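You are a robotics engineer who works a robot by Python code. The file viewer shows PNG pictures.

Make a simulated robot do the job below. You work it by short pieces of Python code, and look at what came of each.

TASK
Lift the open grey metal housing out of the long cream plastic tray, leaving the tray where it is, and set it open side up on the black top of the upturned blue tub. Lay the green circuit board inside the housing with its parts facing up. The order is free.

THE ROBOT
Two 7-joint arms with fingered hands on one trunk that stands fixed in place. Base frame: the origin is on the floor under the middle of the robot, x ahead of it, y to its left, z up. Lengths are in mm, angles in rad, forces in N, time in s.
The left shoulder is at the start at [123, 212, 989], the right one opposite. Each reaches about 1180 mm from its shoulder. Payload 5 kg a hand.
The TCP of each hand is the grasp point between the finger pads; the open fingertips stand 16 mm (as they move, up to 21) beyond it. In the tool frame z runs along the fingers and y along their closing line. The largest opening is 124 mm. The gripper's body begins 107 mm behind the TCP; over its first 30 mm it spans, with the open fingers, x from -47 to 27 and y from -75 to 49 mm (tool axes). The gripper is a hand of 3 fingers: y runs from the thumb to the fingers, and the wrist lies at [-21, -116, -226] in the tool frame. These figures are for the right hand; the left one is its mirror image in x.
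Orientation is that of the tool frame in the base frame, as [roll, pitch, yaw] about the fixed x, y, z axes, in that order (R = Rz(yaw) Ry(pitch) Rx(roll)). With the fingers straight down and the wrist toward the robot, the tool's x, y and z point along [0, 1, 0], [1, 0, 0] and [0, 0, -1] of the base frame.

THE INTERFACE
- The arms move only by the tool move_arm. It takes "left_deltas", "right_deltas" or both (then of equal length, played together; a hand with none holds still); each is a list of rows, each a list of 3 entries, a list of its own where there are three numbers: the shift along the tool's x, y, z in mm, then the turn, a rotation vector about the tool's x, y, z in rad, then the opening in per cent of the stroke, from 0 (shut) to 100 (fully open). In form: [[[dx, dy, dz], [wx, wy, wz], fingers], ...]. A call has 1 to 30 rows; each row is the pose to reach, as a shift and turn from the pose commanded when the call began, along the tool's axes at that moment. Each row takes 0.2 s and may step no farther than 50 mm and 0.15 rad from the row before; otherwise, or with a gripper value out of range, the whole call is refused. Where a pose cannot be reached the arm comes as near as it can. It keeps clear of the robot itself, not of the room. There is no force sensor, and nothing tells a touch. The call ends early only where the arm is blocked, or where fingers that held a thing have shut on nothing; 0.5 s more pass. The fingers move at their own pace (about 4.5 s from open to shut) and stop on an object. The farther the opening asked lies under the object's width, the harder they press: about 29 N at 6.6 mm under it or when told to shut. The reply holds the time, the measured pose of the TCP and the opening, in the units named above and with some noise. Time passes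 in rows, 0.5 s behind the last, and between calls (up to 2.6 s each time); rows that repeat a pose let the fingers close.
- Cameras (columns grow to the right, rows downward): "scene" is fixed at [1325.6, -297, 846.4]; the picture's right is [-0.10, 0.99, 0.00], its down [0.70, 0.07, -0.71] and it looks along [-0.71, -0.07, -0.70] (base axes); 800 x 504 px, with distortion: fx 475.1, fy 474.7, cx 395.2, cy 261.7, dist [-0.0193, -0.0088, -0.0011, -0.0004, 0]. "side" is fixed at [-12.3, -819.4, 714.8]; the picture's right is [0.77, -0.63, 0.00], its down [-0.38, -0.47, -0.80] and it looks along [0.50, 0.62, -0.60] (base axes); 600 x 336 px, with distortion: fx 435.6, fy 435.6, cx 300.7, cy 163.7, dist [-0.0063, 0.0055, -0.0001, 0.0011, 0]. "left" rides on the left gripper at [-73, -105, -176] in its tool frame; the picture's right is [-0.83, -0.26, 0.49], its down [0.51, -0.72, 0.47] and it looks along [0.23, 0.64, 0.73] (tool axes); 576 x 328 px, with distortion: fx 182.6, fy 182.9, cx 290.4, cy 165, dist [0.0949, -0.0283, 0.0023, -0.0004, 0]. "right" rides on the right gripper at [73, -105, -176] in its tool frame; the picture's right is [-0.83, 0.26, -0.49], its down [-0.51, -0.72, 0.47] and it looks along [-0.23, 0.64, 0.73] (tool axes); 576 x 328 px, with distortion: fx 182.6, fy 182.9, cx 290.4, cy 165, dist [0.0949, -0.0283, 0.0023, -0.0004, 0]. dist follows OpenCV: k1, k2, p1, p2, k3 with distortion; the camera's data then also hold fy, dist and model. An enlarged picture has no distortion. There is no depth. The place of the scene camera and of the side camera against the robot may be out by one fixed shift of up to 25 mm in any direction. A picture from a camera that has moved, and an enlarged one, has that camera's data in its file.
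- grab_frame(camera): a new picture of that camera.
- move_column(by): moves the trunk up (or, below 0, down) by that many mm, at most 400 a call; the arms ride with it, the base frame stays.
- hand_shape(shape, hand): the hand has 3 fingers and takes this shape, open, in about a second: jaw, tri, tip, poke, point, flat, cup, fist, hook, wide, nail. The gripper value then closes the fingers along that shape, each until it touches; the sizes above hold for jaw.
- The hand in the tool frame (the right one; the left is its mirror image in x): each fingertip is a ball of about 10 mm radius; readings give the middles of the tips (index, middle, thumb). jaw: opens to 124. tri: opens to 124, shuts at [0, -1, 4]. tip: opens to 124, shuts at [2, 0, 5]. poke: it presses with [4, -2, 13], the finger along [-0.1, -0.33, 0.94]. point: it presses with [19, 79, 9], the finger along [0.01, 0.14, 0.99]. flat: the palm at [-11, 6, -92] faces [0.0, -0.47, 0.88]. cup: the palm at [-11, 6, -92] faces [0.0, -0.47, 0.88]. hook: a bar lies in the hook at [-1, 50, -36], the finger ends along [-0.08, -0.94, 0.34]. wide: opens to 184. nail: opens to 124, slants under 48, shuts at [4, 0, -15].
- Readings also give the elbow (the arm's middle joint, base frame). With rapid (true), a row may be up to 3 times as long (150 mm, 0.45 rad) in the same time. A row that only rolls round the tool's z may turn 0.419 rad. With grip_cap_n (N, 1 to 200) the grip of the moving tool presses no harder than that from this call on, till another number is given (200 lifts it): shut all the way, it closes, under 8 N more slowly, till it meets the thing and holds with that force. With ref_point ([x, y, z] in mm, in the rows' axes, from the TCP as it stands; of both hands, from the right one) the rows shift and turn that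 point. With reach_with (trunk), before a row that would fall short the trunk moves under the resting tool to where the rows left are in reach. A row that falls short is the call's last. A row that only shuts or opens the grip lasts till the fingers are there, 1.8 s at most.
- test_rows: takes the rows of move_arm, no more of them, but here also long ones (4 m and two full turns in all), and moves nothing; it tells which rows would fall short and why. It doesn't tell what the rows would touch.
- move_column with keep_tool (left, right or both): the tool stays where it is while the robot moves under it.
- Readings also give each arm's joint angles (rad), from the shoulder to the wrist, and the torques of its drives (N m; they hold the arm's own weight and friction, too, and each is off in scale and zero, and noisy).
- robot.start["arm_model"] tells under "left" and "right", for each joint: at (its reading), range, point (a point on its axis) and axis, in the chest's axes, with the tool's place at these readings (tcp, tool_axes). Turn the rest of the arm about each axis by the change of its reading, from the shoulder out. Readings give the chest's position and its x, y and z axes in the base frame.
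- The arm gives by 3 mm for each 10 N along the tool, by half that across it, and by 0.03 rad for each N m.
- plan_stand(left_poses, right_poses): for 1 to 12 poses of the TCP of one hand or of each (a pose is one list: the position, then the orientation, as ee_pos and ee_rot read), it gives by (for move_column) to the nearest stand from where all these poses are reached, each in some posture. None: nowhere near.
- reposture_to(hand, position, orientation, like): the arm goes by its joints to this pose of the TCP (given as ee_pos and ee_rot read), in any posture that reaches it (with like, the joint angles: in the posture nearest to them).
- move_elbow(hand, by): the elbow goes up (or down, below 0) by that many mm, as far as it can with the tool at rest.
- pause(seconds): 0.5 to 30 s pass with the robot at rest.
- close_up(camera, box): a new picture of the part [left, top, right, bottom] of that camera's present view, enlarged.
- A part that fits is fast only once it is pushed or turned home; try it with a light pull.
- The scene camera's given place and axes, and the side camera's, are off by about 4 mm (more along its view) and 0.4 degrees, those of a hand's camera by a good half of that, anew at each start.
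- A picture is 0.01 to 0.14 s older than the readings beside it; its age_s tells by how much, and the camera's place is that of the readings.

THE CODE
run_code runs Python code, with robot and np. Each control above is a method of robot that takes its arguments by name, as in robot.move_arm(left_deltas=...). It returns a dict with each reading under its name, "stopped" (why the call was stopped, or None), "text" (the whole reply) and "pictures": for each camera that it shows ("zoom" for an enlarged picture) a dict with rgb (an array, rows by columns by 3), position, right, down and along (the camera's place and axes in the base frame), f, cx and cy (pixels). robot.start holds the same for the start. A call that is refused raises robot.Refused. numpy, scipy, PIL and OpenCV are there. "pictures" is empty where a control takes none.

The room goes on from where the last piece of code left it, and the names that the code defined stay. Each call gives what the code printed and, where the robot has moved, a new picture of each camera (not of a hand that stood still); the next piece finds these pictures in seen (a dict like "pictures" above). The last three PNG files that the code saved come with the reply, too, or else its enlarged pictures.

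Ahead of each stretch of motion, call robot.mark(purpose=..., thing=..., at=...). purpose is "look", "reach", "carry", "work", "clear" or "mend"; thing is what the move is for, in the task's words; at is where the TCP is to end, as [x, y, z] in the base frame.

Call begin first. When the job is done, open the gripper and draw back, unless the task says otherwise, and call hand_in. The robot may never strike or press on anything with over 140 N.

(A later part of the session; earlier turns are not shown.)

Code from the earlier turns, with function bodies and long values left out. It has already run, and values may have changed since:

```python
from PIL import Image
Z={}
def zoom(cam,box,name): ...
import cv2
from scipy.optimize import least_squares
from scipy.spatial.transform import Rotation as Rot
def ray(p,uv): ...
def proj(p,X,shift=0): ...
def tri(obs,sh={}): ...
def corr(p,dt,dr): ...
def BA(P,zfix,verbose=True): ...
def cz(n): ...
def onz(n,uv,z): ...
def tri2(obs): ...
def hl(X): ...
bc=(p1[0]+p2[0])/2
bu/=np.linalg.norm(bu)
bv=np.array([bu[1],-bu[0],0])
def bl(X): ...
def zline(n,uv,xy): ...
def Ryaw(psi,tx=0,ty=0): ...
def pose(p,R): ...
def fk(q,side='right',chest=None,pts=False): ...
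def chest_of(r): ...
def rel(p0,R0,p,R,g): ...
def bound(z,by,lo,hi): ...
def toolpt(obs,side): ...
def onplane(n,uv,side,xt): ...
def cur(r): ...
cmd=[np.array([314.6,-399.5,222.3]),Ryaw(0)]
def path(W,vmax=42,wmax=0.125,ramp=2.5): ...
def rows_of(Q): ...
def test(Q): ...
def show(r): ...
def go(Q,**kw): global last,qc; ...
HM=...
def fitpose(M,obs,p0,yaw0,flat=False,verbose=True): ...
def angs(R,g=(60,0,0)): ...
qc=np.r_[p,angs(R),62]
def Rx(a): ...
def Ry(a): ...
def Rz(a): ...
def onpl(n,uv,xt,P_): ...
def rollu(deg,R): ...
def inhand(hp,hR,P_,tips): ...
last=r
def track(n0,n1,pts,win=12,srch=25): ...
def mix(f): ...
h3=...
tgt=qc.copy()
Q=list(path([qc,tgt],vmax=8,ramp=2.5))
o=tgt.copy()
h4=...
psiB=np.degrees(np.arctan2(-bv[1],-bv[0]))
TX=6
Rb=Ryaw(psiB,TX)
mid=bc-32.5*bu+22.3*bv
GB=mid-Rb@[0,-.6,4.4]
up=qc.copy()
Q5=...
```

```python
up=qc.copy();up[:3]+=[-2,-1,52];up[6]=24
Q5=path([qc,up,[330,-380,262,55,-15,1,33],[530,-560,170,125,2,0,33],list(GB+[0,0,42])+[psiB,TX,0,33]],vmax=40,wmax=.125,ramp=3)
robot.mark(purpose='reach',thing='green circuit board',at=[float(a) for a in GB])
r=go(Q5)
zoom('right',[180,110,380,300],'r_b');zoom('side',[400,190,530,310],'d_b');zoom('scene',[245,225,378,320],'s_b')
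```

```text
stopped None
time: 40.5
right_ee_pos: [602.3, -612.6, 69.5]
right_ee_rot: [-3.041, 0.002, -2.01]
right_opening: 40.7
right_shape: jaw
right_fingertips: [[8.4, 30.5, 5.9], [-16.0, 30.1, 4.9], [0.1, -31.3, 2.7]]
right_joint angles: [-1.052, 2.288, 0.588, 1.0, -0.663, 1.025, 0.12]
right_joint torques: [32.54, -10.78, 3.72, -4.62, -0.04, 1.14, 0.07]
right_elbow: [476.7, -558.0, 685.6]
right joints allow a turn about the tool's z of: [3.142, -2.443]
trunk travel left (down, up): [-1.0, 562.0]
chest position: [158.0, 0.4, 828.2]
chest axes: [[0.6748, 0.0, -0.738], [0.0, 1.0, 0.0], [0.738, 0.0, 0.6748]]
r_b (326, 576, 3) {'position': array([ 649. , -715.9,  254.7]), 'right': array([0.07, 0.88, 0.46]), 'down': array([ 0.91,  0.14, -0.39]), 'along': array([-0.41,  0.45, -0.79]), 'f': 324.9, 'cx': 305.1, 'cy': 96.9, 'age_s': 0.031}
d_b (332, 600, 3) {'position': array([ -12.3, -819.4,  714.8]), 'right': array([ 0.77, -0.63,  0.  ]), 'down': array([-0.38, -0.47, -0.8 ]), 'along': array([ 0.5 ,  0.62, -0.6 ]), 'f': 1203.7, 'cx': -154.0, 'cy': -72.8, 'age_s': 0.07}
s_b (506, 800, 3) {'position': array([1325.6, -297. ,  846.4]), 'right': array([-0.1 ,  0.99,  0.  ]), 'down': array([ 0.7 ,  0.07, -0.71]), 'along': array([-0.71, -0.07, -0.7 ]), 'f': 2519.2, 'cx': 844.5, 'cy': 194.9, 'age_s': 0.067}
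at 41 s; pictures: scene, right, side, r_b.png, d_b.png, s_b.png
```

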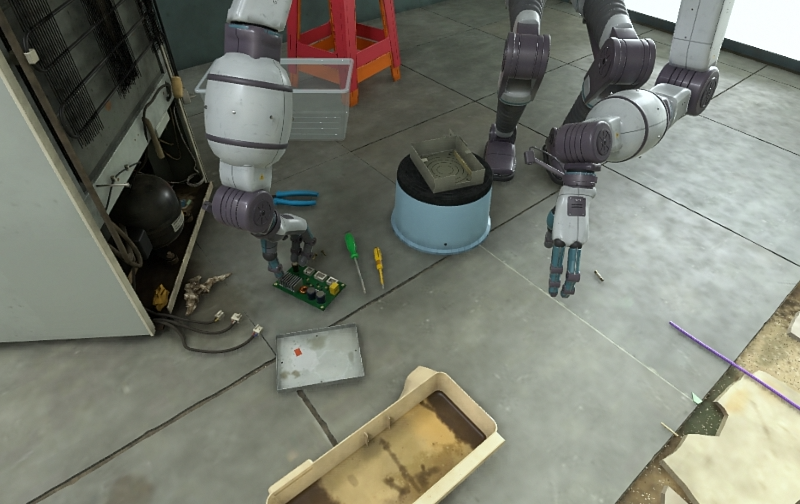

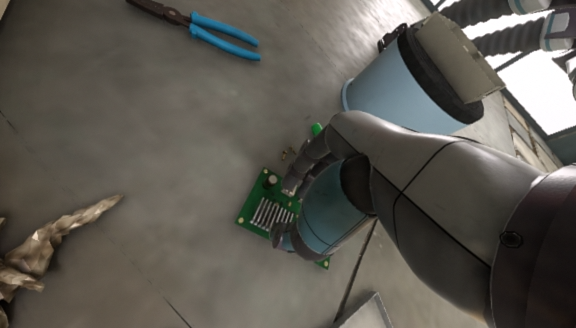

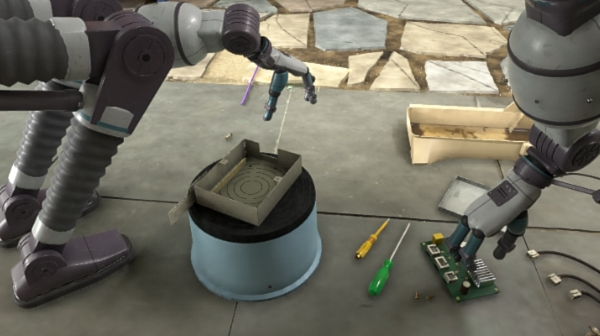

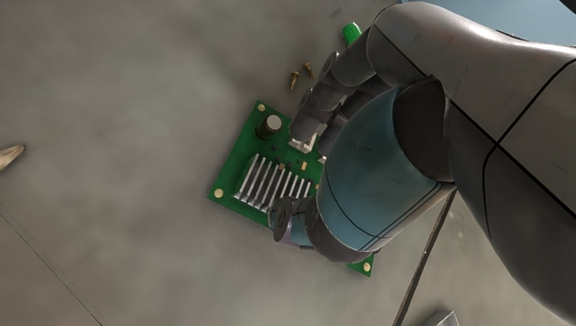

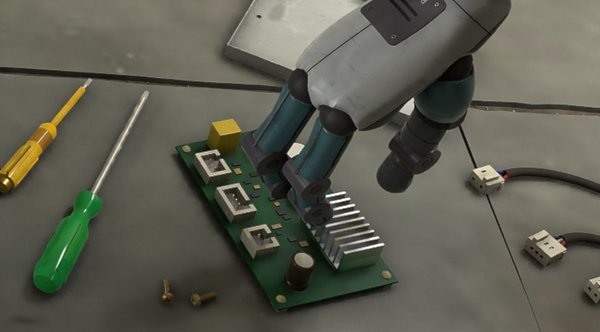

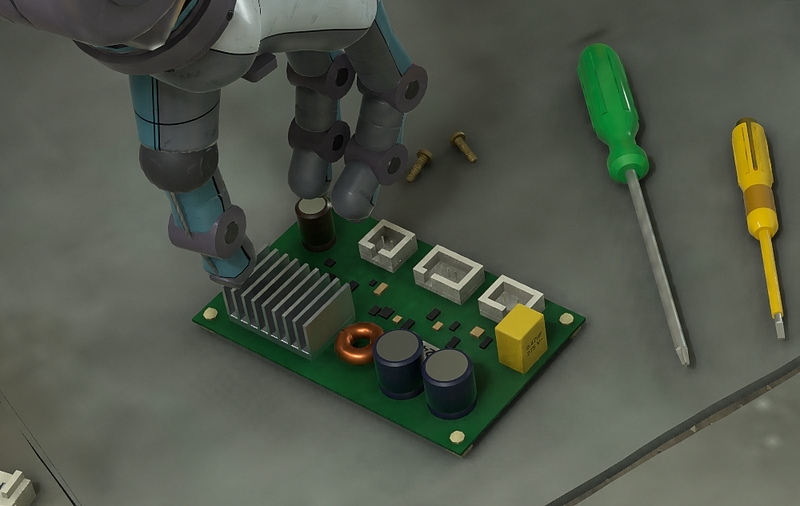

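```python
p,R=cur(last);tips=np.array(last['right_fingertips'])@R.T+p
print([bl(t) for t in tips])
for n in ('s_b','d_b','r_b'):print(n,proj(cz(n),tips).ravel())
BM=dict(s1=(-69.3,40.3,7),s2=(-69.3,-40.3,7),s3=(69.3,40.3,7),s4=(69.3,-40.3,7),k1=(-75.3,46.3,5.8),k2=(-75.3,-46.3,5.8),k3=(75.3,46.3,5.8),k4=(75.3,-46.3,5.8),cap1=(53.7,22.9,28.8),cap2=(28.4,25.6,28.8),cap3=(-58.8,-22.9,29),hs1=(-60.3,37.3,29),hs2=(-60.3,7.3,29),hs3=(-12.3,7.3,29),hs4=(-12.3,37.3,29))
def bw(k):m=BM[k];return np.array([bc[0],bc[1],0])+m[0]*bu+m[1]*bv+[0,0,m[2]]
for k,uv in dict(s1=(218.5,193),s2=(261,107.5),s3=(367,266.5),cap3=(274,121.5)).items():
    print(k,uv,proj(cz('r_b'),bw(k)),proj(Z['r_b'],bw(k)),bl(onz('r_b',uv,BM[k][2])))
def overlay(n,pts,rad=None,name=None,scale=2,box=None):
    im=cv2.resize(Z[n]['rgb'],None,fx=scale,fy=scale,interpolation=cv2.INTER_CUBIC);im=(255*(im/255.)**.7).astype(np.uint8)
    c=cz(n)
    for X_ in pts:
        uv=(proj(c,X_)[0]+.5)*scale-.5;rr=2 if rad is None else rad*c['f']/((X_-c['position'])@c['along'])*scale
        cv2.circle(im,(int(round(uv[0])),int(round(uv[1]))),int(round(rr)),(255,0,0),1)
    if box:im=im[box[1]*scale:box[3]*scale,box[0]*scale:box[2]*scale]
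    Image.fromarray(im).save((name or n+'_o')+'.png')
overlay('s_b',tips,10,box=(140,80,500,350));overlay('d_b',tips,10,scale=3,box=(220,100,470,280));overlay('r_b',tips,10,scale=3,box=(190,70,400,290))
```

```text
[array([-41.56,  -8.12,  60.55]), array([-17.16,  -7.9 ,  61.63]), array([-33.09,  53.02,  69.96])]
s_b [310.24 187.12 352.89 205.95 228.58 264.88]
d_b [319.66 206.32 300.94 177.82 396.77 170.51]
r_b [307.92 125.78 335.85 141.86 295.12 210.42]
s1 (218.5, 193) [[223.73 183.17]] [[221.28 183.93]] [-69.5   48.34   7.  ]
s2 (261, 107.5) [[265.23 100.64]] [[263.07 100.99]] [-69.91 -32.06   7.  ]
s3 (367, 266.5) [[368.48 257.19]] [[366.58 257.63]] [69.67 47.63  7.  ]
cap3 (274, 121.5) [[277.89 113.2 ]] [[275.63 113.65]] [-58.84 -14.47  29.  ]
at 41 s; pictures: s_b_o.png, d_b_o.png, r_b_o.png
```

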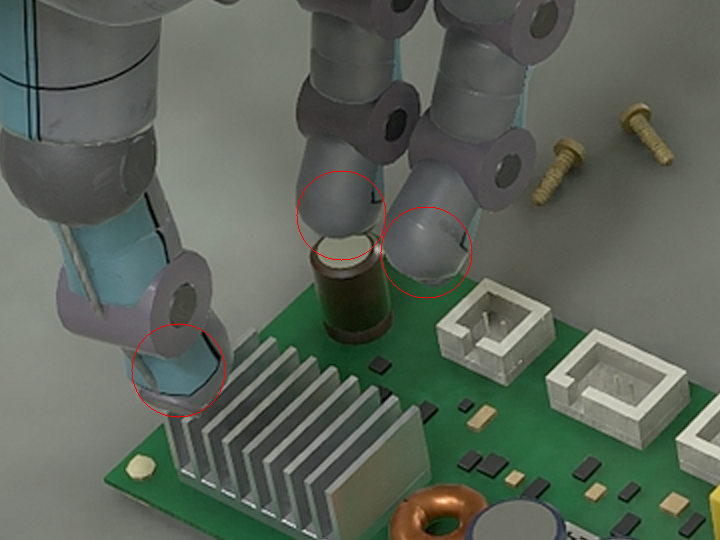

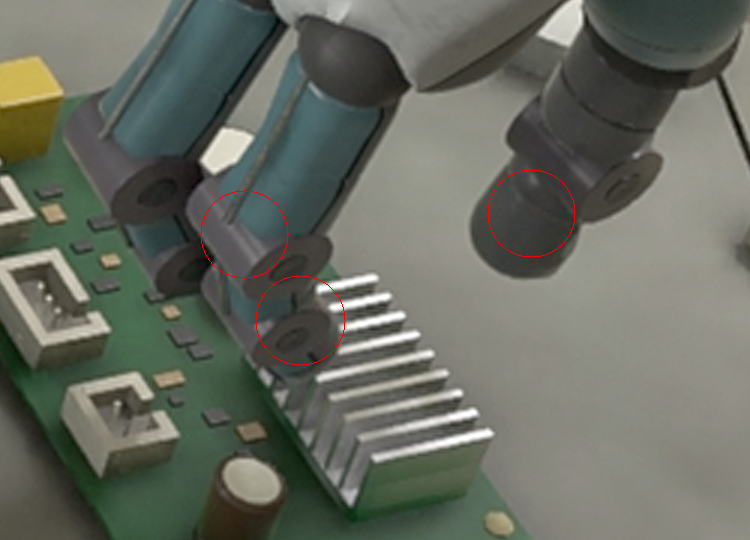

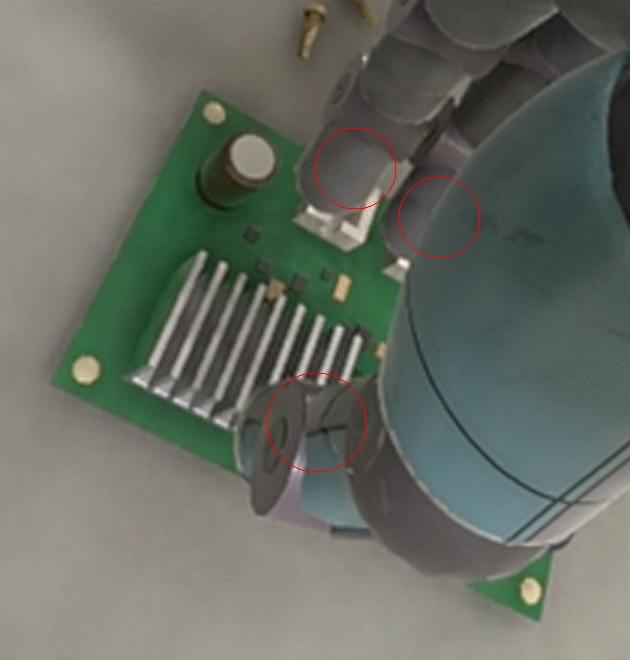

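```python
zoom('right',[228,160,338,275],'r_b2');zoom('side',[440,215,530,280],'d_b2');zoom('side',[165,130,315,235],'d_h')
def blob(n,uv,rad=9,thr=.5):
    im=Z[n]['rgb'].astype(float)[...,0];x,y=int(round(uv[0])),int(round(uv[1]))
    s=im[y-rad:y+rad+1,x-rad:x+rad+1];lo,hi=np.percentile(s,20),np.percentile(s,97)
    m=(s>lo+thr*(hi-lo)).astype(np.uint8);nl,lab,st,cen=cv2.connectedComponentsWithStats(m)
    i=1+np.argmin(np.linalg.norm(cen[1:]-rad,axis=1)-0.02*st[1:,4]);return cen[i]+[x-rad,y-rad]
for k,(a,b) in dict(s1=((111,243),(456,264)),s4=((676,252),(144,68))).items():
    x,e=tri2(dict(s_p2=blob('s_p2',a,16),d_p2=blob('d_p2',b,11)));print(k,bl(x),e)
print('s3',bl(onz('s_p2',blob('s_p2',(502,439),16),7.2)),'s2',bl(onz('d_p2',blob('d_p2',(292,302),11),7.2)))
for k,uv in dict(s1=(218.5,193),s2=(261,107.5),s3=(367,266.5),cap3=(274,121.5)).items():
    o,d=ray(Z['r_b'],uv);g=proj(Z['r_b2'],o+d*200)[0];print(k,g,blob('r_b2',g,14 if k=='cap3' else 10))
print(proj(Z['r_b2'],tips))
```

```text
r_b2 (326, 576, 3) {'position': array([ 649. , -715.9,  254.7]), 'right': array([0.07, 0.88, 0.46]), 'down': array([ 0.91,  0.14, -0.39]), 'along': array([-0.41,  0.45, -0.79]), 'f': 535.5, 'cx': 309.0, 'cy': 14.6, 'age_s': 0.031}
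d_b2 (332, 600, 3) {'position': array([ -12.3, -819.4,  714.8]), 'right': array([ 0.77, -0.63,  0.  ]), 'down': array([-0.38, -0.47, -0.8 ]), 'along': array([ 0.5 ,  0.62, -0.6 ]), 'f': 2223.9, 'cx': -640.7, 'cy': -262.1, 'age_s': 0.07}
d_h (332, 600, 3) {'position': array([ -12.3, -819.4,  714.8]), 'right': array([ 0.77, -0.63,  0.  ]), 'down': array([-0.38, -0.47, -0.8 ]), 'along': array([ 0.5 ,  0.62, -0.6 ]), 'f': 1374.8, 'cx': 491.9, 'cy': 106.5, 'age_s': 0.07}
s1 [-69.32  40.16   8.09] [0.24 0.24]
s4 [ 68.7  -40.49   7.77] [0.04 0.04]
s3 [68.7  39.26  7.2 ] s2 [-69.02 -39.85   7.2 ]
s1 [166.25 173.01] [165.84 173.38]
s2 [236.31  32.09] [236.6   31.84]
s3 [411.04 294.14] [410.47 294.89]
cap3 [257.74  55.16] [257.76  56.1 ]
[[309.73  63.12]
 [355.95  89.57]
 [288.13 203.34]]
at 41 s; pictures: r_b2.png, d_b2.png, d_h.png
```

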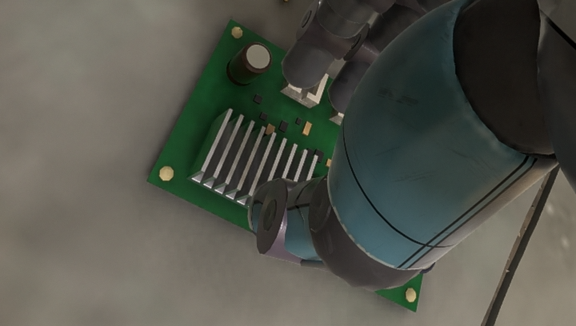

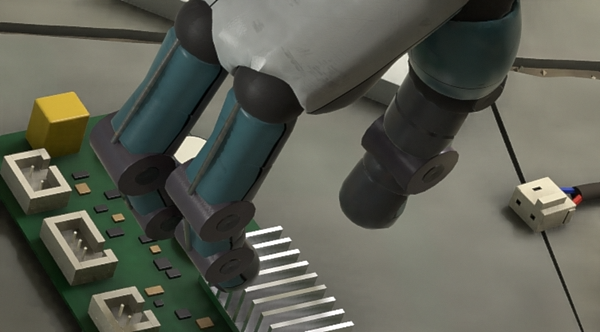

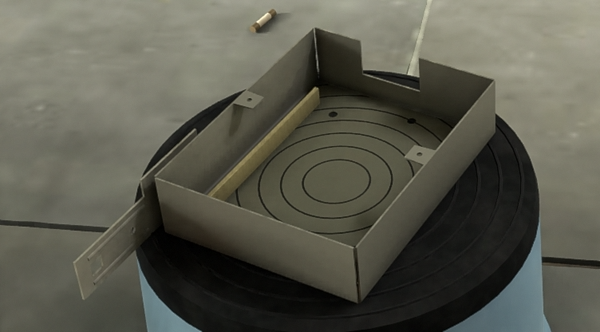

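```python
BM.update(s1=(-69.2,40,7.6),s2=(-69.1,-40,7.6),s3=(68.8,39.6,7.6),s4=(68.8,-40.4,7.6))
def handfit(n,obs,tipobs,tipsT,P_):
    p,R=P_;c=Z[n];cp=R.T@(c['position']-p);cR=R.T@np.array([c['right'],c['down'],c['along']]).T
    def mk(x):
        Rh=Rot.from_rotvec(x[3:6]).as_matrix()@R;ph=p+x[:3];Rc=Rh@Rot.from_rotvec(x[9:12]).as_matrix()@cR
        q=dict(c);q['position']=ph+Rh@(cp+x[6:9]);q['right'],q['down'],q['along']=Rc.T;return ph,Rh,q
    def res(x):
        ph,Rh,q=mk(x);r=[x[:3]/4,x[3:6]/.008,x[6:9]/1.5,x[9:12]/.003]
        for X_,uv in obs:r.append((proj(q,X_)[0]-uv)/.6)
        for m,i,uv in tipobs:
            cc=q if m==n else cz(m);X_=ph+Rh@tipsT[i];r.append((proj(cc,X_)[0]-uv)/(1.0*cc['f']/np.linalg.norm(X_-cc['position'])))
        return np.concatenate(r)
    s=least_squares(res,np.zeros(12),x_scale=[1]*3+[.003]*3+[1]*3+[.003]*3);print(s.x[:3],np.degrees(s.x[3:6]),s.x[6:9],np.degrees(s.x[9:]),s.fun[12:]);return mk(s.x)+(s.x,)
TT=np.array(last['right_fingertips'])
ph,Rh_,q,xx=handfit('r_b2',[(bw('s1'),(165.84,173.38)),(bw('s2'),(236.6,31.84)),(bw('s3'),(410.47,294.89)),(bw('cap3'),(257.76,56.1))],[('r_b2',0,(304.5,65.7)),('d_b2',2,(372.5,198)),('s_b',0,(310,176.5)),('s_b',1,(353,198.5)),('s_b',2,(230,263))],TT,cur(last))
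print([bl(ph+Rh_@t) for t in TT],angs(Rh_,(155,6,0)),ph-cmd[0])
zoom('scene',[385,120,518,204],'s_h')
h5=fitpose(HM,dict(s_t2=dict(A=(217,144),B=(450,105),C=(340,323),D=(594,273),tab1=(288.5,227.5),tab2=(506,187),Cb=(336,396),Db=(582,346)),d_h=dict(A=(356,247),B=(155,179),C=(495,80),D=(314,27),Ab=(359,303),tab1=(419.5,154),tab2=(249.5,99.5))),[316,-272,204],25)
```

```text
[-5.1  -1.03 -0.98] [0.22 0.21 0.07] [-1.77  3.03  0.52] [-0.1  -0.09  0.01] [ 0.79  0.22  0.49  1.78 -0.46 -0.02 -0.54 -2.09 -0.23  0.39 -0.63 -0.05  0.53  1.69  0.31  0.15  0.02 -2.2 ]
[array([-44.7 , -12.32,  59.7 ]), array([-20.3 , -12.12,  60.83]), array([-36.17,  48.85,  68.82])] [154.88   5.48  -0.23] [-5.02 -1.72  0.51]
s_h (506, 800, 3) {'position': array([1325.6, -297. ,  846.4]), 'right': array([-0.1 ,  0.99,  0.  ]), 'down': array([ 0.7 ,  0.07, -0.71]), 'along': array([-0.71, -0.07, -0.7 ]), 'f': 2844.6, 'cx': 61.7, 'cy': 851.1, 'age_s': 0.067}
[ 317.63 -271.29  205.83] [-0.1  -0.1  24.68] res [2.01 0.11 0.8  1.34 1.11 0.71 1.57 1.34 1.14 1.51 1.97 1.04 1.51 0.5  1.01]
at 41 s; pictures: s_h.png
```

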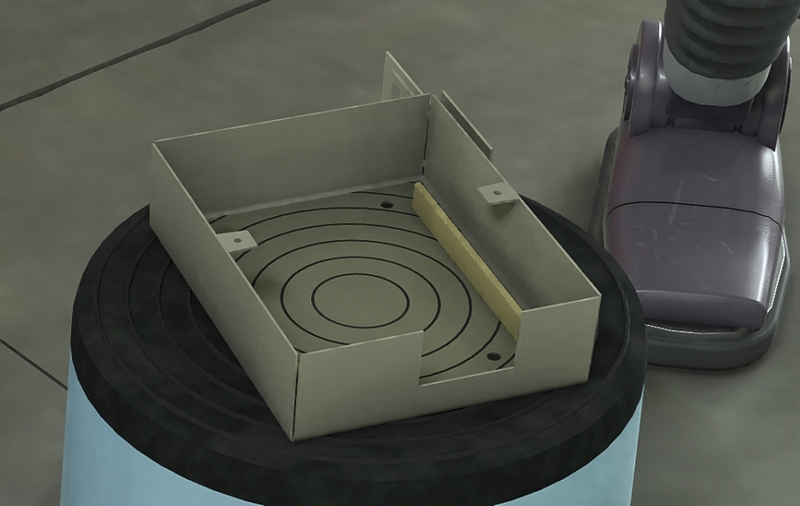

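```python
off=ph-cmd[0]
GBc=GB-off+0.8*bv
r=go(path([qc,list(GBc)+[psiB-.2,6.7,0,33]],vmax=13,ramp=2.5))
zoom('right',[228,150,338,275],'r_b3');zoom('side',[420,215,520,305],'d_b3');zoom('scene',[245,230,378,320],'s_b3')
```

```text
stopped None
time: 42.2
right_ee_pos: [607.9, -611.2, 26.0]
right_ee_rot: [-3.022, 0.0, -2.015]
right_opening: 40.7
right_shape: jaw
right_fingertips: [[8.4, 30.5, 5.9], [-16.0, 30.1, 4.9], [0.1, -31.3, 2.7]]
right_joint angles: [-1.161, 2.377, 0.572, 0.846, -0.538, 1.012, 0.044]
right_joint torques: [33.16, -12.72, 2.51, -5.47, -0.08, 0.96, 0.09]
right_elbow: [486.9, -526.4, 639.5]
right joints allow a turn about the tool's z of: [3.142, -2.443]
trunk travel left (down, up): [-1.0, 562.0]
chest position: [157.5, 0.4, 829.7]
chest axes: [[0.6746, 0.0, -0.7382], [0.0, 1.0, -0.0001], [0.7382, 0.0001, 0.6746]]
r_b3 (326, 576, 3) {'position': array([ 652.3, -712.1,  211.7]), 'right': array([0.07, 0.89, 0.46]), 'down': array([ 0.91,  0.13, -0.38]), 'along': array([-0.4 ,  0.45, -0.8 ]), 'f': 491.4, 'cx': 307.3, 'cy': 40.3, 'age_s': 0.043}
d_b3 (332, 600, 3) {'position': array([ -12.3, -819.4,  714.8]), 'right': array([ 0.77, -0.63,  0.  ]), 'down': array([-0.38, -0.47, -0.8 ]), 'along': array([ 0.5 ,  0.62, -0.6 ]), 'f': 1605.7, 'cx': -324.0, 'cy': -189.3, 'age_s': 0.116}
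s_b3 (506, 800, 3) {'position': array([1325.6, -297. ,  846.4]), 'right': array([-0.1 ,  0.99,  0.  ]), 'down': array([ 0.7 ,  0.07, -0.71]), 'along': array([-0.71, -0.07, -0.7 ]), 'f': 2660.6, 'cx': 869.4, 'cy': 177.4, 'age_s': 0.113}
at 42 s; pictures: scene, right, side, r_b3.png, d_b3.png, s_b3.png
```

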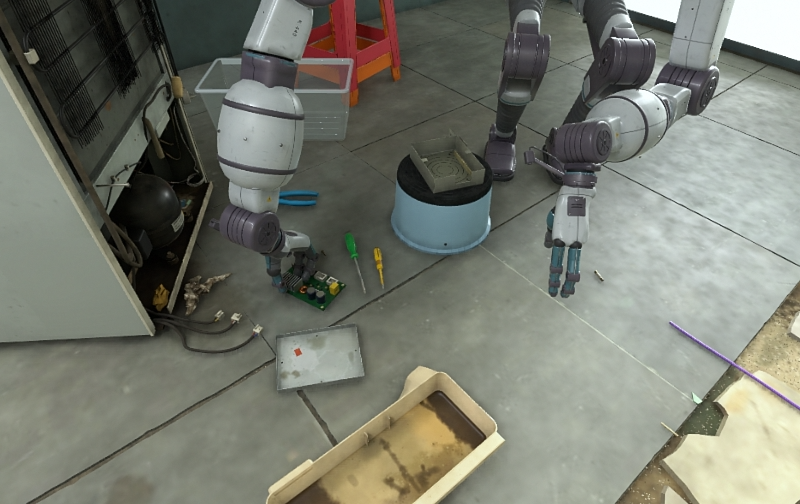

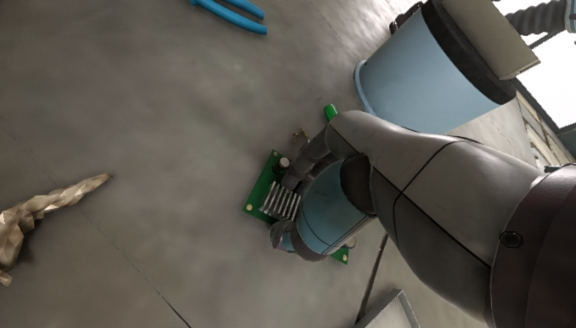

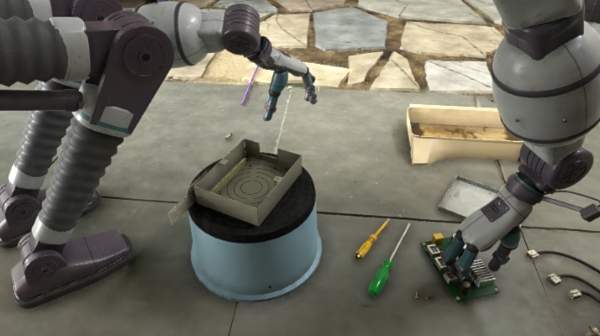

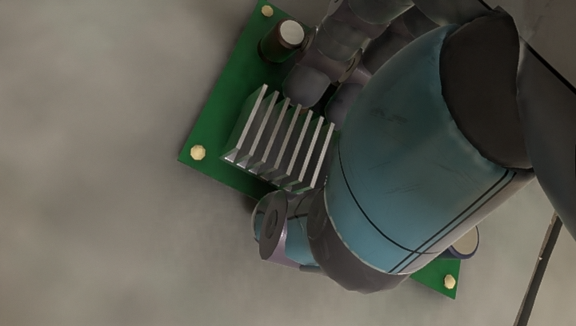

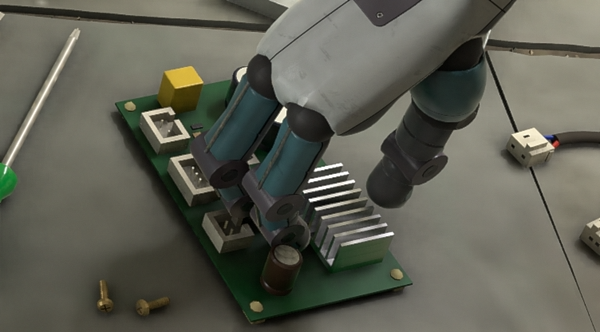

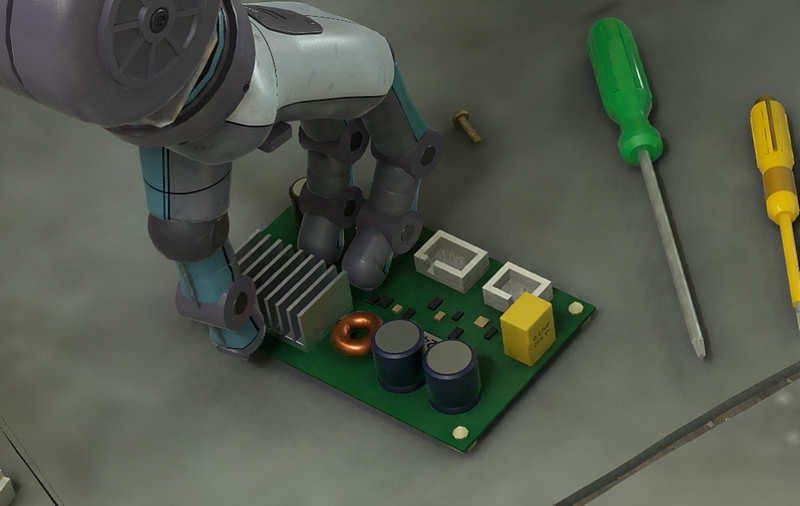

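```python
ob=[(bw(k),blob('r_b3',uv,16 if k=='cap3' else 11)) for k,uv in dict(s1=(198,152),s2=(267,11),s3=(449,282),cap3=(291,32)).items()]
ph,Rh_,q,xx=handfit('r_b3',ob,[('r_b3',0,(303,87)),('d_b3',2,(389.5,185.5)),('s_b3',0,(320,246)),('s_b3',1,(364,268)),('s_b3',2,(239,333))],TT,cur(last))
print([bl(ph+Rh_@t) for t in TT],angs(Rh_,(155,6,0)),ph-cmd[0],bl(ph))
```

```text
[-3.2  -0.15 -0.11] [-0.03 -0.02  0.06] [-0.32  3.67 -0.12] [-0.12 -0.02 -0.02] [ 0.33  0.07  0.71  1.71 -0.33 -0.16 -0.46 -2.05 -0.29  1.   -0.58  0.64  0.75  0.59  0.72 -0.17 -0.48 -1.99]
[array([-39.31,  -6.34,  16.38]), array([-14.91,  -6.04,  17.41]), array([-31.06,  54.64,  26.96])] [154.61   6.88   0.02] [-3.27 -0.82  0.39] [-30.93  23.24  25.89]
at 42 s; pictures: none, as the robot has not moved
```

```python
a=qc.copy();a[:3]+=-1.8*bu-0.7*bv+[0,0,-.3];a[4]=5;a[6]=30
b=a.copy();b[6]=15
r=go([a,b],grip_cap_n=20)
zoom('right',[228,150,338,275],'r_b4')
print(track('r_b3','r_b4',[(198,152),(449,282),(291,32)]))
zoom('side',[420,215,520,305],'d_b4');zoom('scene',[245,230,378,320],'s_b4')
```

```text
stopped None
time: 43.4
right_ee_pos: [608.7, -610.4, 28.0]
right_ee_rot: [-3.058, 0.002, -2.014]
right_opening: 30.8
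right_shape: jaw
right_fingertips: [[9.4, 24.4, 4.1], [-15.5, 24.6, 4.1], [1.0, -20.8, 1.8]]
right_joint angles: [-1.162, 2.419, 0.494, 0.794, -0.428, 1.056, -0.009]
right_joint torques: [34.15, -13.63, 1.22, -6.65, -0.3, 0.77, 0.07]
right_elbow: [498.1, -513.8, 631.7]
right joints allow a turn about the tool's z of: [3.142, -2.443]
trunk travel left (down, up): [-1.0, 562.0]
chest position: [157.5, 0.4, 829.5]
chest axes: [[0.6746, 0.0, -0.7381], [0.0, 1.0, -0.0001], [0.7381, 0.0, 0.6746]]
r_b4 (326, 576, 3) {'position': array([ 656.9, -716. ,  210.6]), 'right': array([0.08, 0.88, 0.47]), 'down': array([ 0.9 ,  0.13, -0.41]), 'along': array([-0.42,  0.46, -0.78]), 'f': 491.4, 'cx': 307.3, 'cy': 40.3, 'age_s': 0.04}
[[ 3.2  -3.    0.99]
 [ 1.6  -0.2   1.  ]
 [ 2.2  -1.    0.97]]
d_b4 (332, 600, 3) {'position': array([ -12.3, -819.4,  714.8]), 'right': array([ 0.77, -0.63,  0.  ]), 'down': array([-0.38, -0.47, -0.8 ]), 'along': array([ 0.5 ,  0.62, -0.6 ]), 'f': 1605.7, 'cx': -324.0, 'cy': -189.3, 'age_s': 0.113}
s_b4 (506, 800, 3) {'position': array([1325.6, -297. ,  846.4]), 'right': array([-0.1 ,  0.99,  0.  ]), 'down': array([ 0.7 ,  0.07, -0.71]), 'along': array([-0.71, -0.07, -0.7 ]), 'f': 2660.6, 'cx': 869.4, 'cy': 177.4, 'age_s': 0.109}
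at 43 s; pictures: scene, right, side, r_b4.png, d_b4.png, s_b4.png
```

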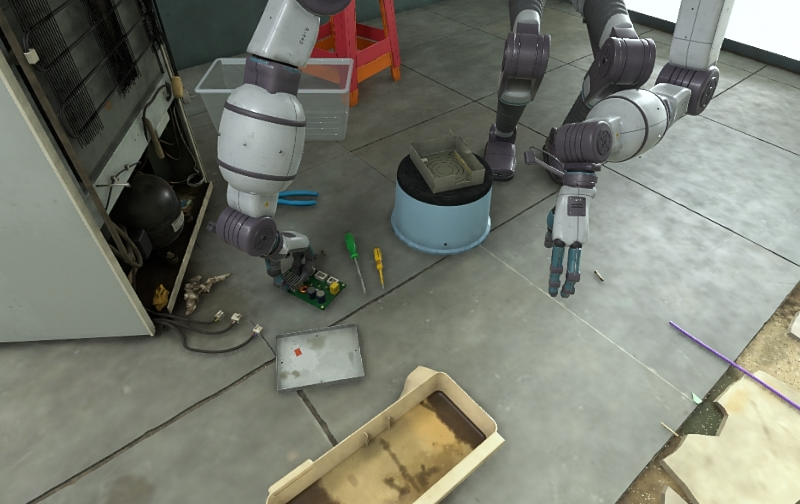

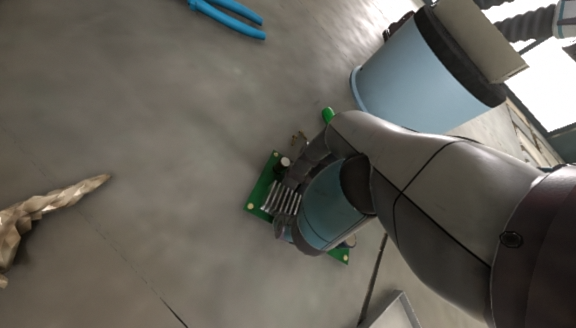

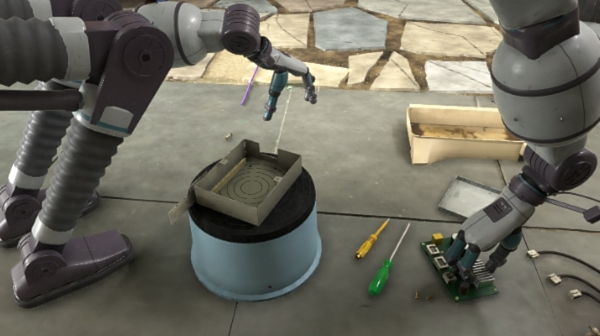

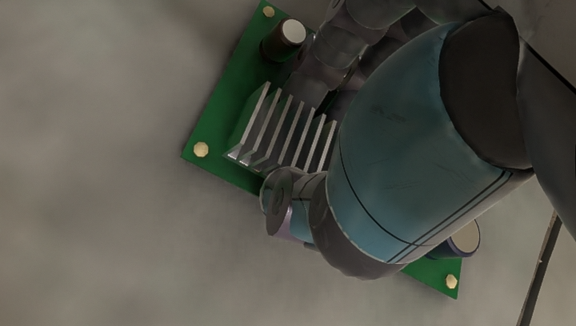

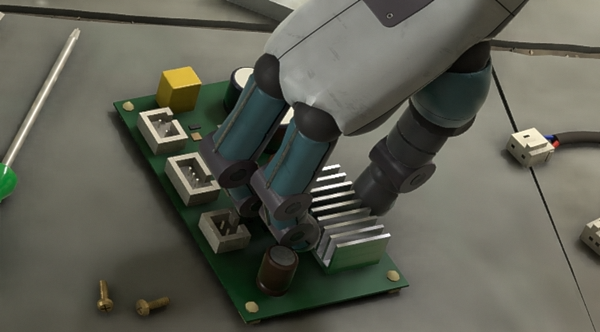

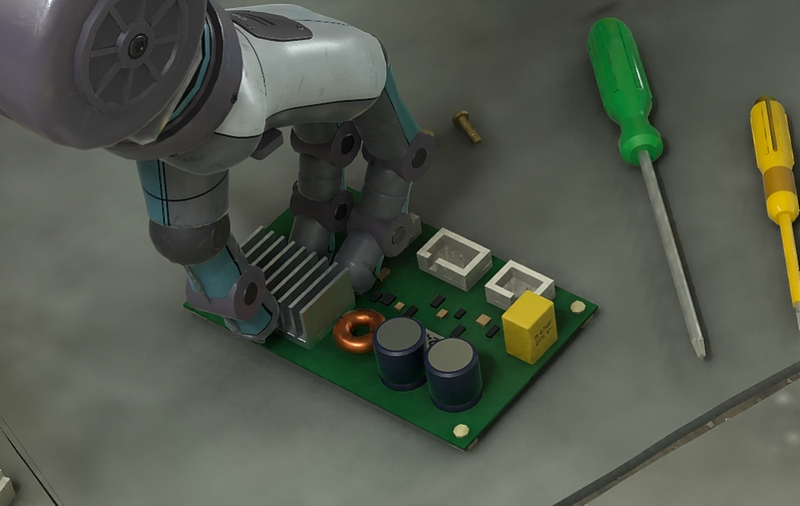

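```python
# right-handed board model: x=u, y=-v
BR={k:(m[0],-m[1],m[2]) for k,m in BM.items()}
def auto(n,M,pose_,keys,rad):
    return {k:blob(n,proj(cz(n),pose_[0]+pose_[1]@M[k])[0],rad) for k in keys}
b0=(np.array([bc[0],bc[1],0]),Rz(64.66))
b1=fitpose(BR,dict(s_b4=auto('s_b4',BR,b0,['s3','s4'],12),d_b4=auto('d_b4',BR,b0,['s1','s2','s4'],11)),b0[0],64.66)
ob=[(b1[0]+b1[1]@BR[k],blob('r_b4',uv,16 if k=='cap3' else 11)) for k,uv in dict(s1=(201,149),s2=(269,11),s3=(451,282),cap3=(293,31)).items()]
TT=np.array(last['right_fingertips'])
ph,Rh_,q,xx=handfit('r_b4',ob,[('d_b4',2,(377,192)),('s_b4',1,(353,273)),('s_b4',2,(257,317))],TT,cur(last))
print([b1[1].T@(ph+Rh_@t-b1[0]) for t in TT],angs(Rh_,(155,6,0)),ph-cmd[0])
zoom('side',[455,240,515,290],'d_b5');zoom('right',[262,190,322,250],'r_b5');zoom('scene',[265,255,325,305],'s_b5')
for n in('d_b5','r_b5','s_b5'):overlay(n,[],scale=1)
```

```text
[ 595.56 -572.72   -0.11] [ 0.01 -0.21 64.27] res [0.27 0.24 0.79 0.59 0.15]
[-2.52 -1.05 -2.01] [ 0.13 -0.19  0.18] [-1.42  4.66 -0.23] [-0.17 -0.09 -0.06] [ 0.39  0.33  1.1   1.74 -0.32 -0.4  -0.81 -1.9  -2.39 -0.26  0.94  0.03 -1.94 -0.58]
[array([-39.79,  -2.51,  20.02]), array([-14.89,  -2.09,  20.05]), array([-31.  , -47.27,  26.2 ])] [154.76   4.91  -0.32] [-0.39  0.41  0.78]
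d_b5 (332, 600, 3) {'position': array([ -12.3, -819.4,  714.8]), 'right': array([ 0.77, -0.63,  0.  ]), 'down': array([-0.38, -0.47, -0.8 ]), 'along': array([ 0.5 ,  0.62, -0.6 ]), 'f': 2892.9, 'cx': -923.7, 'cy': -507.1, 'age_s': 0.113}
r_b5 (326, 576, 3) {'position': array([ 656.9, -716. ,  210.6]), 'right': array([0.08, 0.88, 0.47]), 'down': array([ 0.9 ,  0.13, -0.41]), 'along': array([-0.42,  0.46, -0.78]), 'f': 1022.4, 'cx': 278.9, 'cy': -139.0, 'age_s': 0.04}
s_b5 (506, 800, 3) {'position': array([1325.6, -297. ,  846.4]), 'right': array([-0.1 ,  0.99,  0.  ]), 'down': array([ 0.7 ,  0.07, -0.71]), 'along': array([-0.71, -0.07, -0.7 ]), 'f': 4788.2, 'cx': 1410.7, 'cy': 67.4, 'age_s': 0.109}
at 43 s; pictures: d_b5_o.png, r_b5_o.png, s_b5_o.png
```

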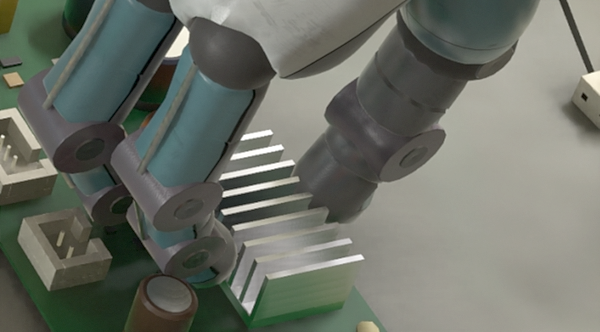

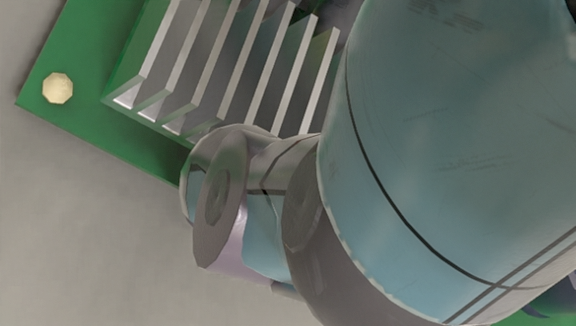

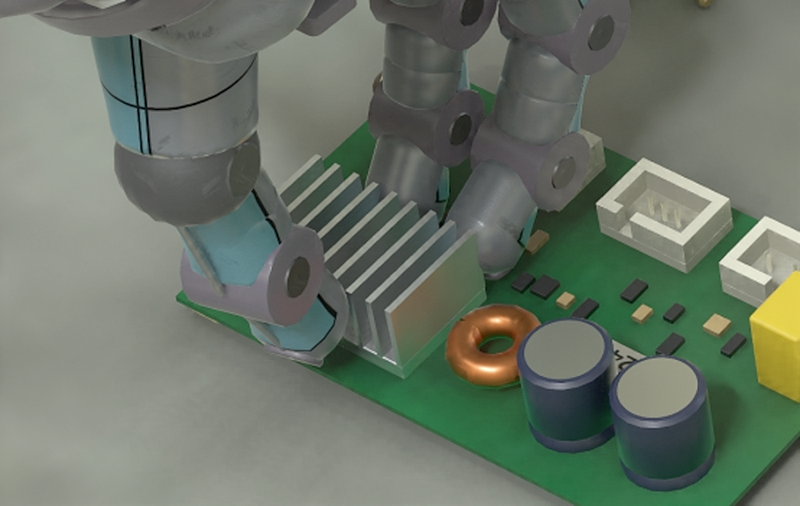

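```python
robot.mark(purpose='carry',thing='green circuit board',at=[298,-304,192])
a=qc.copy();a[2]+=20
r=go(path([qc,a],vmax=7,ramp=2))
zoom('right',[228,150,338,275],'r_b6')
print(track('r_b4','r_b6',[(201,149),(451,282),(293,31),(245,125)]))
zoom('side',[420,205,520,305],'d_b6');zoom('scene',[245,225,378,315],'s_b6')
```

```text
stopped None
time: 44.6
right_ee_pos: [608.0, -611.3, 46.2]
right_ee_rot: [-3.052, 0.002, -2.012]
right_opening: 30.3
right_shape: jaw
right_fingertips: [[9.4, 24.2, 4.1], [-15.5, 24.6, 4.1], [1.0, -20.8, 1.8]]
right_joint angles: [-1.094, 2.391, 0.463, 0.88, -0.452, 1.03, 0.016]
right_joint torques: [34.22, -11.64, 1.9, -6.35, -0.04, 1.32, 0.03]
right_elbow: [497.3, -527.7, 658.9]
right joints allow a turn about the tool's z of: [3.142, -2.443]
trunk travel left (down, up): [-1.0, 562.0]
chest position: [157.7, 0.2, 829.5]
chest axes: [[0.6745, 0.0001, -0.7383], [0.0, 1.0, 0.0001], [0.7383, -0.0001, 0.6745]]
r_b6 (326, 576, 3) {'position': array([ 656.5, -715.6,  229.3]), 'right': array([0.08, 0.88, 0.47]), 'down': array([ 0.91,  0.13, -0.4 ]), 'along': array([-0.42,  0.46, -0.79]), 'f': 491.4, 'cx': 307.3, 'cy': 40.3, 'age_s': 0.037}
[[-1.2   1.8   1.  ]
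 [-1.8  -1.8   0.98]
 [-2.4   0.8   0.99]
 [ 0.6  -1.6   1.  ]]
d_b6 (332, 600, 3) {'position': array([ -12.3, -819.4,  714.8]), 'right': array([ 0.77, -0.63,  0.  ]), 'down': array([-0.38, -0.47, -0.8 ]), 'along': array([ 0.5 ,  0.62, -0.6 ]), 'f': 1445.3, 'cx': -261.6, 'cy': -137.2, 'age_s': 0.11}
s_b6 (506, 800, 3) {'position': array([1325.6, -297. ,  846.4]), 'right': array([-0.1 ,  0.99,  0.  ]), 'down': array([ 0.7 ,  0.07, -0.71]), 'along': array([-0.71, -0.07, -0.7 ]), 'f': 2660.6, 'cx': 869.4, 'cy': 205.8, 'age_s': 0.106}
at 45 s; pictures: scene, right, side, r_b6.png, d_b6.png, s_b6.png
```

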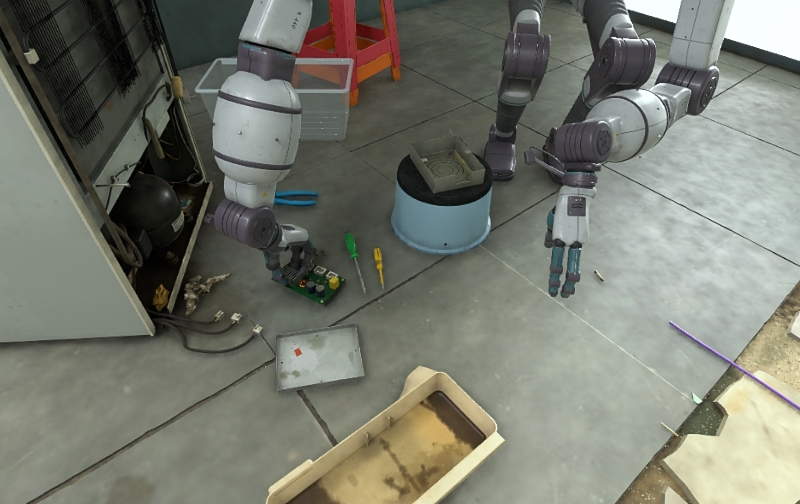

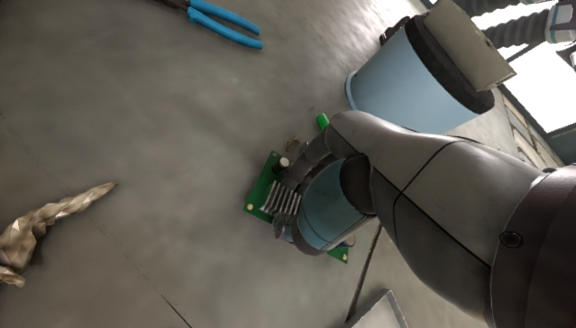

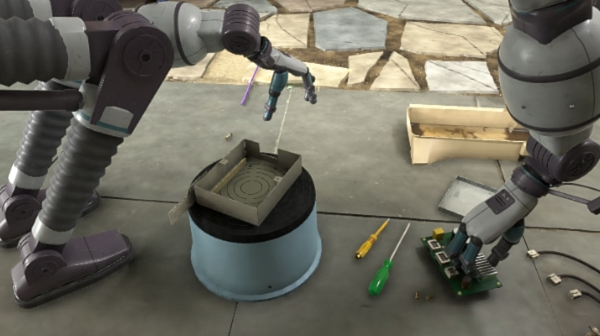

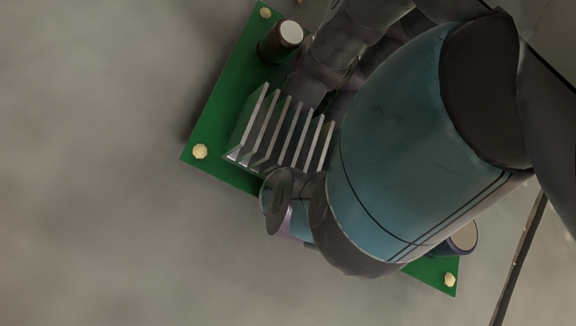

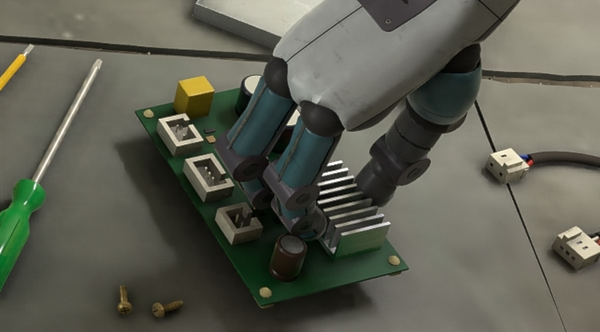

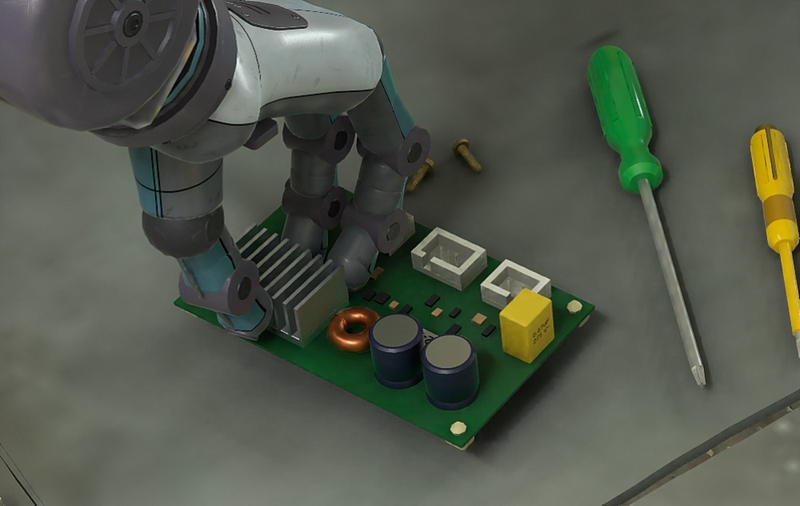

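```python
def blobs(n,d,rad):return {k:blob(n,uv,rad+(8 if k.startswith('cap') else 0)) for k,uv in d.items()}
b2=fitpose(BR,dict(s_b6=blobs('s_b6',dict(s3=(458,428),s4=(574,306)),12),d_b6=blobs('d_b6',dict(s1=(393,260),s2=(265,292),s4=(149,113)),10)),b0[0],64.66)
ob=[(b2[0]+b2[1]@BR[k],blob('r_b6',uv,16 if k=='cap3' else 11)) for k,uv in dict(s1=(200,151),s2=(265,13),s3=(449,280),cap3=(291,32)).items()]
# board pose relative to the hand camera, before and after the lift
def campose(n,obs):
    c=Z[n]
    def res(x):return np.concatenate([proj(corr(c,x[:3],x[3:]),X_)[0]-uv for X_,uv in obs]+[x[3:]/.02])
    s=least_squares(res,np.zeros(6),x_scale=[1]*3+[.003]*3);return corr(c,s.x[:3],s.x[3:])
print('thumb/heat sink shift in scene',track('s_b4','s_b6',[(251,293),(310,300),(405,235),(341,212),(461,430)],win=10))
p,R=cur(last);TT=np.array(last['right_fingertips'])
print([b2[1].T@(p+[-2.5,-1,-2]+R@t-b2[0]) for t in TT])
Rbin=b2[1].T@cmd[1];pbin=b2[1].T@(p+[-2.5,-1,-2]-b2[0]);print(pbin,angs(Rbin,(90,5,0)))
Hc=h5[0].copy();Hyaw=24.7;floorz=Hc[2]-40+1
Rt=Rz(Hyaw)@Rbin;aP=angs(Rt,(115,5,0));PP=np.array([Hc[0],Hc[1],floorz])+Rz(Hyaw)@(pbin+[0,1,0]);print(PP,aP)
def mix(f):return list(aP*f+qc[3:6]*(1-f))
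Q6=path([qc,[590,-592,120]+mix(.08)+[15],[480,-480,235]+mix(.5)+[15],[370,-372,258]+mix(.87)+[15],list(PP+[0,0,54])+mix(1)+[15]],vmax=24,wmax=.07,ramp=5)
print(Q6);t=test(Q6)
```

```text
[ 594.83 -573.35   17.39] [-1.29  0.55 65.03] res [0.23 0.19 0.6  0.52 0.21]
thumb/heat sink shift in scene [[-6.2  -5.4   0.99]
 [-6.4  -2.4   1.  ]
 [-6.   -0.6   0.86]
 [-7.2  -3.2   0.93]
 [-2.8  -2.4   1.  ]]
[array([-40.26,  -2.79,  20.11]), array([-15.36,  -2.53,  20.36]), array([-32.18, -47.58,  25.51])]
[-31.06 -26.71  25.92] [89.38  3.7  -0.54]
[ 300.16 -307.63  192.76] [114.08   3.7   -0.54]
[[ 606.33 -611.52   47.47  154.4     5.     -0.     15.  ]
 [ 605.53 -610.4    54.25  154.21    4.99   -0.     15.  ]
 [ 603.9  -608.3    65.47  153.86    4.98   -0.01   15.  ]
 [ 601.05 -604.82   80.96  153.29    4.96   -0.02   15.  ]
 [ 596.36 -599.33  100.41  152.4     4.93   -0.03   15.  ]
 [ 589.61 -591.55  121.02  151.16    4.89   -0.04   15.  ]
 [ 580.75 -581.78  139.91  149.62    4.84   -0.06   15.  ]
 [ 570.22 -570.69  157.15  147.89    4.79   -0.09   15.  ]
 [ 558.53 -558.66  172.95  146.04    4.73   -0.11   15.  ]
 [ 545.94 -545.89  187.44  144.09    4.67   -0.14   15.  ]
 [ 532.6  -532.5   200.65  142.06    4.6    -0.16   15.  ]
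 [ 518.62 -518.52  212.5   139.96    4.53   -0.19   15.  ]
 [ 504.02 -503.98  222.82  137.79    4.46   -0.22   15.  ]
 [ 488.84 -488.84  231.27  135.56    4.39   -0.25   15.  ]
 [ 473.14 -473.14  237.46  133.27    4.32   -0.28   15.  ]
 [ 457.26 -457.28  242.73  130.89    4.24   -0.31   15.  ]
 [ 441.25 -441.36  247.39  128.48    4.16   -0.34   15.  ]
 [ 425.1  -425.39  251.37  126.12    4.09   -0.38   15.  ]
 [ 408.8  -409.4   254.55  123.86    4.01   -0.41   15.  ]
 [ 392.34 -393.41  256.79  121.76    3.95   -0.43   15.  ]
 [ 375.74 -377.46  257.92  119.9     3.89   -0.46   15.  ]
 [ 358.99 -361.61  257.68  118.32    3.84   -0.48   15.  ]
 [ 342.17 -345.94  256.03  116.9     3.79   -0.5    15.  ]
 [ 327.02 -331.99  253.46  115.75    3.75   -0.51   15.  ]
 [ 315.25 -321.27  250.84  114.96    3.73   -0.52   15.  ]
 [ 306.86 -313.67  248.66  114.46    3.71   -0.53   15.  ]
 [ 301.83 -309.14  247.25  114.17    3.7    -0.53   15.  ]
 [ 300.16 -307.63  246.76  114.08    3.7    -0.54   15.  ]]
28 every row is in reach
right fingertips at the last pose, as now bent (base frame): [[282.0, -291.0, 241.0], [304.0, -280.0, 242.0], [308.0, -328.0, 247.0]]
at 45 s; pictures: scene, side
```

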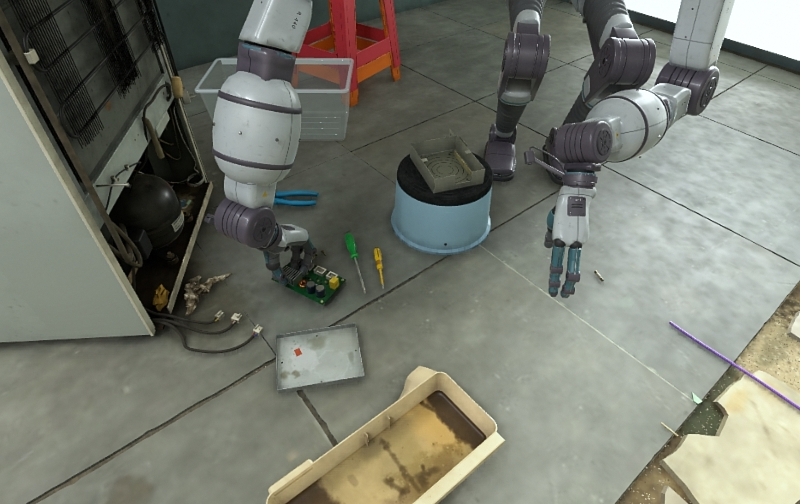

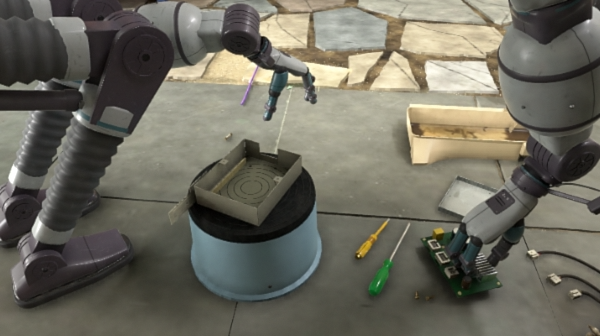

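```python
r=go(Q6)
zoom('right',[228,150,338,275],'r_c0')
print(track('r_b6','r_c0',[(200,151),(449,280),(291,32),(245,125)]))
zoom('right',[205,120,375,305],'r_c');zoom('side',[165,110,325,240],'d_c');zoom('scene',[382,110,515,200],'s_c')
```

```text
stopped None
time: 50.4
right_ee_pos: [300.4, -309.2, 248.6]
right_ee_rot: [-3.078, 0.008, -2.717]
right_opening: 30.2
right_shape: jaw
right_fingertips: [[9.4, 24.2, 4.1], [-15.5, 24.6, 4.1], [1.0, -20.8, 1.8]]
right_joint angles: [-0.442, 2.213, -0.112, 2.347, -0.555, -0.038, 0.803]
right_joint torques: [20.72, 6.22, 2.04, 9.69, 0.0, 1.08, 0.04]
right_elbow: [451.7, -596.4, 863.9]
right joints allow a turn about the tool's z of: [2.094, -0.349]
trunk travel left (down, up): [-1.0, 562.0]
chest position: [157.4, 0.1, 829.5]
chest axes: [[0.6747, 0.0003, -0.7381], [-0.0001, 1.0, 0.0003], [0.7381, -0.0001, 0.6747]]
r_c0 (326, 576, 3) {'position': array([ 270.6, -424.5,  429.4]), 'right': array([0.63, 0.61, 0.48]), 'down': array([ 0.77, -0.47, -0.42]), 'along': array([-0.03,  0.64, -0.77]), 'f': 491.4, 'cx': 307.3, 'cy': 40.3, 'age_s': 0.038}
[[ -0.6   -2.6    0.96]
 [ -3.     2.8    0.85]
 [  1.6    1.4    0.58]
 [  7.6  -19.6    0.9 ]]
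r_c (326, 576, 3) {'position': array([ 270.6, -424.5,  429.4]), 'right': array([0.63, 0.61, 0.48]), 'down': array([ 0.77, -0.47, -0.42]), 'along': array([-0.03,  0.64, -0.77]), 'f': 334.5, 'cx': 288.5, 'cy': 81.9, 'age_s': 0.038}
d_c (332, 600, 3) {'position': array([ -12.3, -819.4,  714.8]), 'right': array([ 0.77, -0.63,  0.  ]), 'down': array([-0.38, -0.47, -0.8 ]), 'along': array([ 0.5 ,  0.62, -0.6 ]), 'f': 1110.5, 'cx': 442.3, 'cy': 137.0, 'age_s': 0.077}
s_c (506, 800, 3) {'position': array([1325.6, -297. ,  846.4]), 'right': array([-0.1 ,  0.99,  0.  ]), 'down': array([ 0.7 ,  0.07, -0.71]), 'along': array([-0.71, -0.07, -0.7 ]), 'f': 2655.6, 'cx': 101.0, 'cy': 850.7, 'age_s': 0.074}
at 50 s; pictures: scene, right, side, r_c.png, d_c.png, s_c.png
```

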